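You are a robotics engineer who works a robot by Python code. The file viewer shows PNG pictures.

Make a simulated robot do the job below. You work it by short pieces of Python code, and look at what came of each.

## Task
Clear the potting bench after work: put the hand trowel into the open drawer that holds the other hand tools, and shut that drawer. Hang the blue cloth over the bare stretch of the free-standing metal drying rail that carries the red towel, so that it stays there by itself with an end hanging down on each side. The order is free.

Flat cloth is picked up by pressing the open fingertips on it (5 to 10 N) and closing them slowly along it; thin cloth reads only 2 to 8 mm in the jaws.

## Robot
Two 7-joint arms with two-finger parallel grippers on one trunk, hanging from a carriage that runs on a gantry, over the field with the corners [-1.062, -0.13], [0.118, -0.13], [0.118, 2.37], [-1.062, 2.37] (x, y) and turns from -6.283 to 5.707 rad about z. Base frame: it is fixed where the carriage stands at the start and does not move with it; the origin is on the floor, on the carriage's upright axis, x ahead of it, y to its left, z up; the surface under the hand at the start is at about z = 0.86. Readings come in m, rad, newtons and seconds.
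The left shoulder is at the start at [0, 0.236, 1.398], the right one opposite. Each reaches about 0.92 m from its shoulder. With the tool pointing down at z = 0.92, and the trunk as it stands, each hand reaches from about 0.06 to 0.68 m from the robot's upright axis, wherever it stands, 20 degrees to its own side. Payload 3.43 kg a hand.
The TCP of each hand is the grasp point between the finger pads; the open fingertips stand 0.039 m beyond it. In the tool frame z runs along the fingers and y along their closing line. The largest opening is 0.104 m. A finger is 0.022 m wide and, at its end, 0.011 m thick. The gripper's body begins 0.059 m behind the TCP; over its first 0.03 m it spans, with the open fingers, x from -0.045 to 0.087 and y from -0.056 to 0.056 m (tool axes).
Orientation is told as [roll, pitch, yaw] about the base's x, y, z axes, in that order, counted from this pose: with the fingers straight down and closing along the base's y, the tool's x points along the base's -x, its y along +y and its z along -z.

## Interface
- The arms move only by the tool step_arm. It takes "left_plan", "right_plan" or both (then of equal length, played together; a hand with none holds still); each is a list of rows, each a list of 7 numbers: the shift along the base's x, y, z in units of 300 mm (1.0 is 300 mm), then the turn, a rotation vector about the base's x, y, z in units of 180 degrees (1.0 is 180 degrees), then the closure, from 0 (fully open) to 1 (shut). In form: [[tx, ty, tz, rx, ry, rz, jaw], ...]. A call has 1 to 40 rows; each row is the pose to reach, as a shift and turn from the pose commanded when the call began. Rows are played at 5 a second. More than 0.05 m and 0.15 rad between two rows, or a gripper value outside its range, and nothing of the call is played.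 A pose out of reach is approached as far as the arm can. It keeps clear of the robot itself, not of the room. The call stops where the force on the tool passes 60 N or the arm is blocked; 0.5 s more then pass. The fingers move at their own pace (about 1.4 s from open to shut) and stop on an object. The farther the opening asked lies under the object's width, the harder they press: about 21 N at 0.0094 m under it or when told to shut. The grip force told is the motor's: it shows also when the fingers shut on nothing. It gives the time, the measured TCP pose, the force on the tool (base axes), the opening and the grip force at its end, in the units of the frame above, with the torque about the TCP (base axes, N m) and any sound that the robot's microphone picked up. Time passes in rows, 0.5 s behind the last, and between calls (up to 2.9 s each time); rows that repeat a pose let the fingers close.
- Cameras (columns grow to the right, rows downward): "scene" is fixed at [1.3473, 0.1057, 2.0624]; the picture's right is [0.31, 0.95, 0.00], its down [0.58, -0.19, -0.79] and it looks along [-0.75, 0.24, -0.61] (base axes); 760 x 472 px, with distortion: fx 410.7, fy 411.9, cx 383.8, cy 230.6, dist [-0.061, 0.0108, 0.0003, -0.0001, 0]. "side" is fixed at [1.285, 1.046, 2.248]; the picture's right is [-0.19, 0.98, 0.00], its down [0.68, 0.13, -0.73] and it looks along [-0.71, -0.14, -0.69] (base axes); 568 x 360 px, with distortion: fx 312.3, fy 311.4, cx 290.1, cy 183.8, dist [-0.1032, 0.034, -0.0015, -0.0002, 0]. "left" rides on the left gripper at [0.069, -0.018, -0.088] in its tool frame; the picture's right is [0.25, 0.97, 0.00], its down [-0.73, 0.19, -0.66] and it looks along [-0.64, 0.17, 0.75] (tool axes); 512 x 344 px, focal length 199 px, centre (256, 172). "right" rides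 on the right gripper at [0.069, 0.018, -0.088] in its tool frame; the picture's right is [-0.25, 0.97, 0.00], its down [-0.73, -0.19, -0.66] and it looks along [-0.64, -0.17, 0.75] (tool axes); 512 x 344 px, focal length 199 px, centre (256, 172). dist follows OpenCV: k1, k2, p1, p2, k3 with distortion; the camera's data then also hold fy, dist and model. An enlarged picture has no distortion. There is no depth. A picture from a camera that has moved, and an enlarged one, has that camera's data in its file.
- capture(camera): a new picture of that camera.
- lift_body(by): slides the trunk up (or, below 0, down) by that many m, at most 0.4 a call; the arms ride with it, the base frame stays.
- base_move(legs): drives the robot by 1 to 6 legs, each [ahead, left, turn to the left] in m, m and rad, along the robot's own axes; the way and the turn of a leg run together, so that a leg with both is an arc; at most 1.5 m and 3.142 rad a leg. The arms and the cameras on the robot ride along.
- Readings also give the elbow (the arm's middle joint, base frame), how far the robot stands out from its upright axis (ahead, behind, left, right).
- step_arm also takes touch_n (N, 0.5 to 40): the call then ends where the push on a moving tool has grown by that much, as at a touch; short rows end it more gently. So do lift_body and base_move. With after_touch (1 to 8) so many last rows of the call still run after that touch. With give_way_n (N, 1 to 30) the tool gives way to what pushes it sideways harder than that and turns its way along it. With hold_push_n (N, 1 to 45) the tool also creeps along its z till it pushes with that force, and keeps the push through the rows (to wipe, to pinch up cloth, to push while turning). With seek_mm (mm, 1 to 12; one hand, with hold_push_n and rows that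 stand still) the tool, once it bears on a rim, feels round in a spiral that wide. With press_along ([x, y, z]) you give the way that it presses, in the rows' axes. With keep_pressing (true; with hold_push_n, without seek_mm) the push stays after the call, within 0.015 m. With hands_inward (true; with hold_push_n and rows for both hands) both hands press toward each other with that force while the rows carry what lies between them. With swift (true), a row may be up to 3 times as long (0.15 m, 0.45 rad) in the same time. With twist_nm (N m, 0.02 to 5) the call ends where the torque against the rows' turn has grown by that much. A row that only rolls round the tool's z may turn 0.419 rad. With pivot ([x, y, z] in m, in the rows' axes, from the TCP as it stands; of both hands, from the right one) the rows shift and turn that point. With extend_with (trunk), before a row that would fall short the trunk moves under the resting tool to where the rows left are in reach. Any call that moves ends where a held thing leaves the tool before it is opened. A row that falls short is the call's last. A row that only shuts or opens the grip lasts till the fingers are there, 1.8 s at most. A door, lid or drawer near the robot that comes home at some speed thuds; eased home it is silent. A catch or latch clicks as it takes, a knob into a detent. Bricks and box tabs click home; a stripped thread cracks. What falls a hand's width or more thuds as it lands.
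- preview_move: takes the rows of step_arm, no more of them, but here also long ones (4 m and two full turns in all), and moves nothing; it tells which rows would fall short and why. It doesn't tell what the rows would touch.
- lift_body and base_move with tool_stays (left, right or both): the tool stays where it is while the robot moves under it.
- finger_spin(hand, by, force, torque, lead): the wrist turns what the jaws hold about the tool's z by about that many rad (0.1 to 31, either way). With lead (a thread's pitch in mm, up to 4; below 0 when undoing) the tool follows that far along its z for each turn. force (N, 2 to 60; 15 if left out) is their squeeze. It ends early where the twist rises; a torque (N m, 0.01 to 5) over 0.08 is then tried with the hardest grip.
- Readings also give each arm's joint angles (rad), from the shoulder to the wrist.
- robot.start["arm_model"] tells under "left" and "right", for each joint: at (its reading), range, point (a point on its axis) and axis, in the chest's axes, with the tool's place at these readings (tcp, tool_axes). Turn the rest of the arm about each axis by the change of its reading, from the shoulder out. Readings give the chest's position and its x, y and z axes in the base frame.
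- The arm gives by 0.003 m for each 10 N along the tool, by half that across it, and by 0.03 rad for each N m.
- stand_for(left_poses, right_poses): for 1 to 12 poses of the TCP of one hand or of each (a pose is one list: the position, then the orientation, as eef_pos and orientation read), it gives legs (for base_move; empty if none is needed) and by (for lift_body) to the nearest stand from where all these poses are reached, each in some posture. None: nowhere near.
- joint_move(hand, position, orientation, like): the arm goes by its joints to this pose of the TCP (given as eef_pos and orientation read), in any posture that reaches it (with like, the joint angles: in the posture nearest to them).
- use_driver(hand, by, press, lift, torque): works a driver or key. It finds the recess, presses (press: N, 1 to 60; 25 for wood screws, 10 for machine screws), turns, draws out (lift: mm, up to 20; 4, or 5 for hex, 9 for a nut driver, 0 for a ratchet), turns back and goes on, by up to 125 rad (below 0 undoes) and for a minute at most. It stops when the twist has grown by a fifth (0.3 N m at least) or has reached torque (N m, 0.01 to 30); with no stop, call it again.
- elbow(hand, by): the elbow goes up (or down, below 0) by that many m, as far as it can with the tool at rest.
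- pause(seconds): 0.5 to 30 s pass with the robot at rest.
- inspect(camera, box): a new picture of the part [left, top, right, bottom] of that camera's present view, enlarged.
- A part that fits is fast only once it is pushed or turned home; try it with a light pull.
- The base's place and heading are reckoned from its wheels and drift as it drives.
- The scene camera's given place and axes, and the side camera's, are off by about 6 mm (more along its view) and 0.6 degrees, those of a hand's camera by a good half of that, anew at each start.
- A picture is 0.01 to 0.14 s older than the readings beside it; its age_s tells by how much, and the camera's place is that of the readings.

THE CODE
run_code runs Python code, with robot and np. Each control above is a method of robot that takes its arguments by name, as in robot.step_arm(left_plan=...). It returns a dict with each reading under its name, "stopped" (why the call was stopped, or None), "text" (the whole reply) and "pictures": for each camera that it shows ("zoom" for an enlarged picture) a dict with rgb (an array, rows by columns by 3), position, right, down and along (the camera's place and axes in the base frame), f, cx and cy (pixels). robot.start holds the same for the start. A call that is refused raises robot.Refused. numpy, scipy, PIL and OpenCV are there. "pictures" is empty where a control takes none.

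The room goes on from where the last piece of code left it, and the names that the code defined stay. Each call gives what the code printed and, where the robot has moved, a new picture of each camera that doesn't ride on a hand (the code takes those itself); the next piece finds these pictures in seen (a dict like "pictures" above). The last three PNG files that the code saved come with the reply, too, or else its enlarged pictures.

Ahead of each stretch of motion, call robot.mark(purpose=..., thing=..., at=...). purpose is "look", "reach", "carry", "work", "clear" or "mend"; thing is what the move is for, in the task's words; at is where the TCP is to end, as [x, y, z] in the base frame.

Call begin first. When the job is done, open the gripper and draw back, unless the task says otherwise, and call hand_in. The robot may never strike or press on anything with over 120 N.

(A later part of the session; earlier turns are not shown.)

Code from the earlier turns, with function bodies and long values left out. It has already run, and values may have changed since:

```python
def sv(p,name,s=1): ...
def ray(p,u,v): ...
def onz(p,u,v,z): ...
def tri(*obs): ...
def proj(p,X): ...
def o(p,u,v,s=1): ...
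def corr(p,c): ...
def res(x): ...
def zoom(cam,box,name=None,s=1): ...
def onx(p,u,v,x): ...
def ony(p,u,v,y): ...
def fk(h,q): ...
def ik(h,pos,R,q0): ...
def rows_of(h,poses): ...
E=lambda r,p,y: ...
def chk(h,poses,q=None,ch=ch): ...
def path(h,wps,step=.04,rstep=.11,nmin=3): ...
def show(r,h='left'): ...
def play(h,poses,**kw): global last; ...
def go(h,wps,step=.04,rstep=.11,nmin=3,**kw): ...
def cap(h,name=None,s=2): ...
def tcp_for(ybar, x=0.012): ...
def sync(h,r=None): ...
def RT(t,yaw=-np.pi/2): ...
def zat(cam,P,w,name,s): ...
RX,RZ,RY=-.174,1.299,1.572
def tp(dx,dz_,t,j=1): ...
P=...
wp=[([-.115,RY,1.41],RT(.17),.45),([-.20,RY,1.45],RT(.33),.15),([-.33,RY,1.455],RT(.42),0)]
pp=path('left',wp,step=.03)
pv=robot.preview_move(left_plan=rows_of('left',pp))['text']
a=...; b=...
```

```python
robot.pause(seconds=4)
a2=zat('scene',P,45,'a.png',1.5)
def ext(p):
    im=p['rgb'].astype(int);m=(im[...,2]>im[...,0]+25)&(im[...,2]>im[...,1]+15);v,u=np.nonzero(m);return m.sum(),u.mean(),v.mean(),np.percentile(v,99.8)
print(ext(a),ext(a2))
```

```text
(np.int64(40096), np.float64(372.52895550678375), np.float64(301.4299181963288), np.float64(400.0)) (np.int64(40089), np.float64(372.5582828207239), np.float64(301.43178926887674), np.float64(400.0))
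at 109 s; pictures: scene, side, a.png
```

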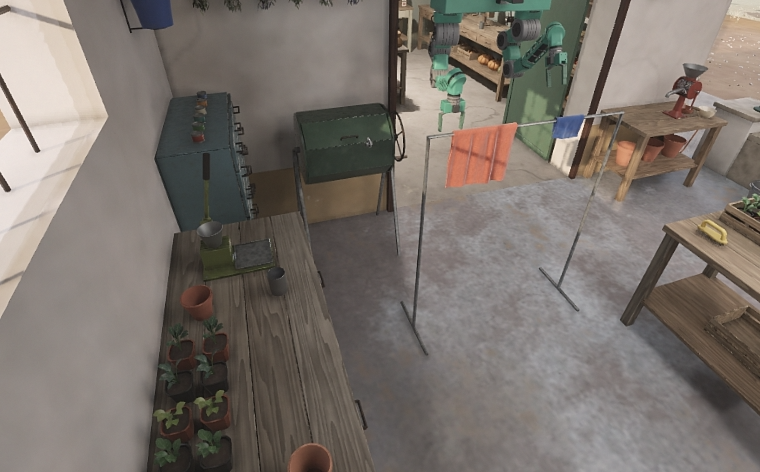

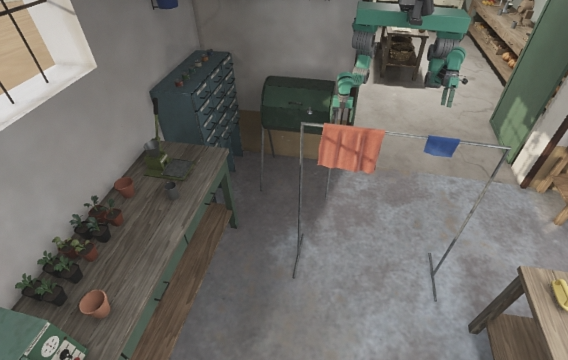

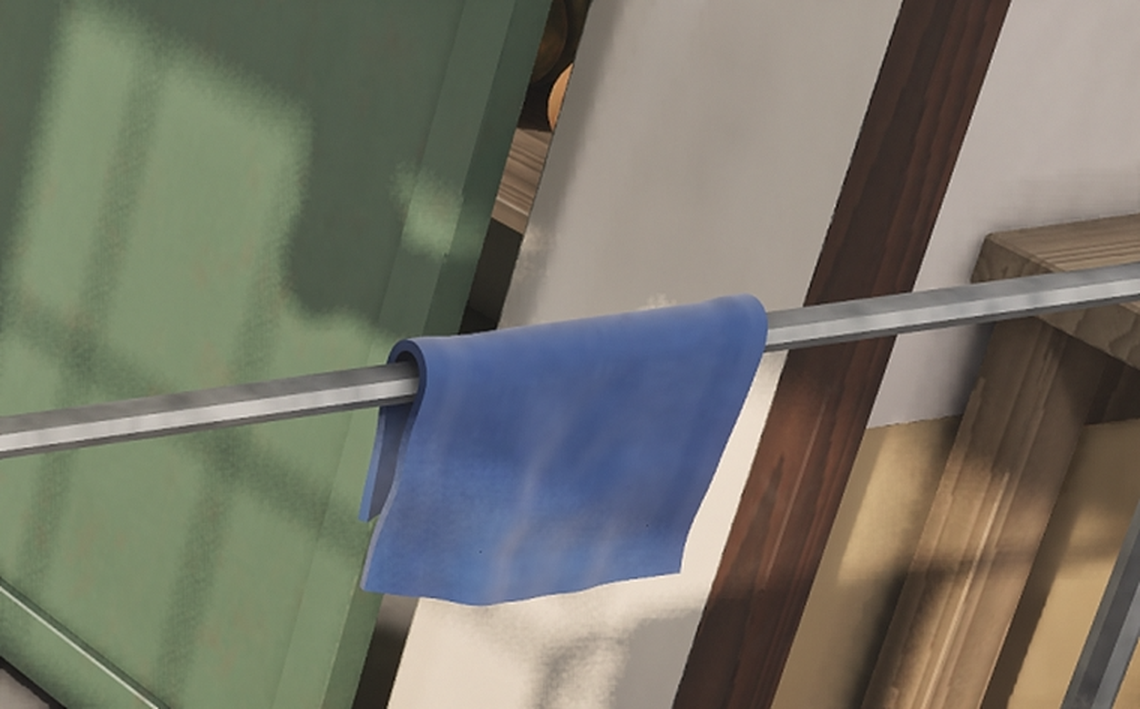

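Request:
hand_in()

```text
Handed in.
```

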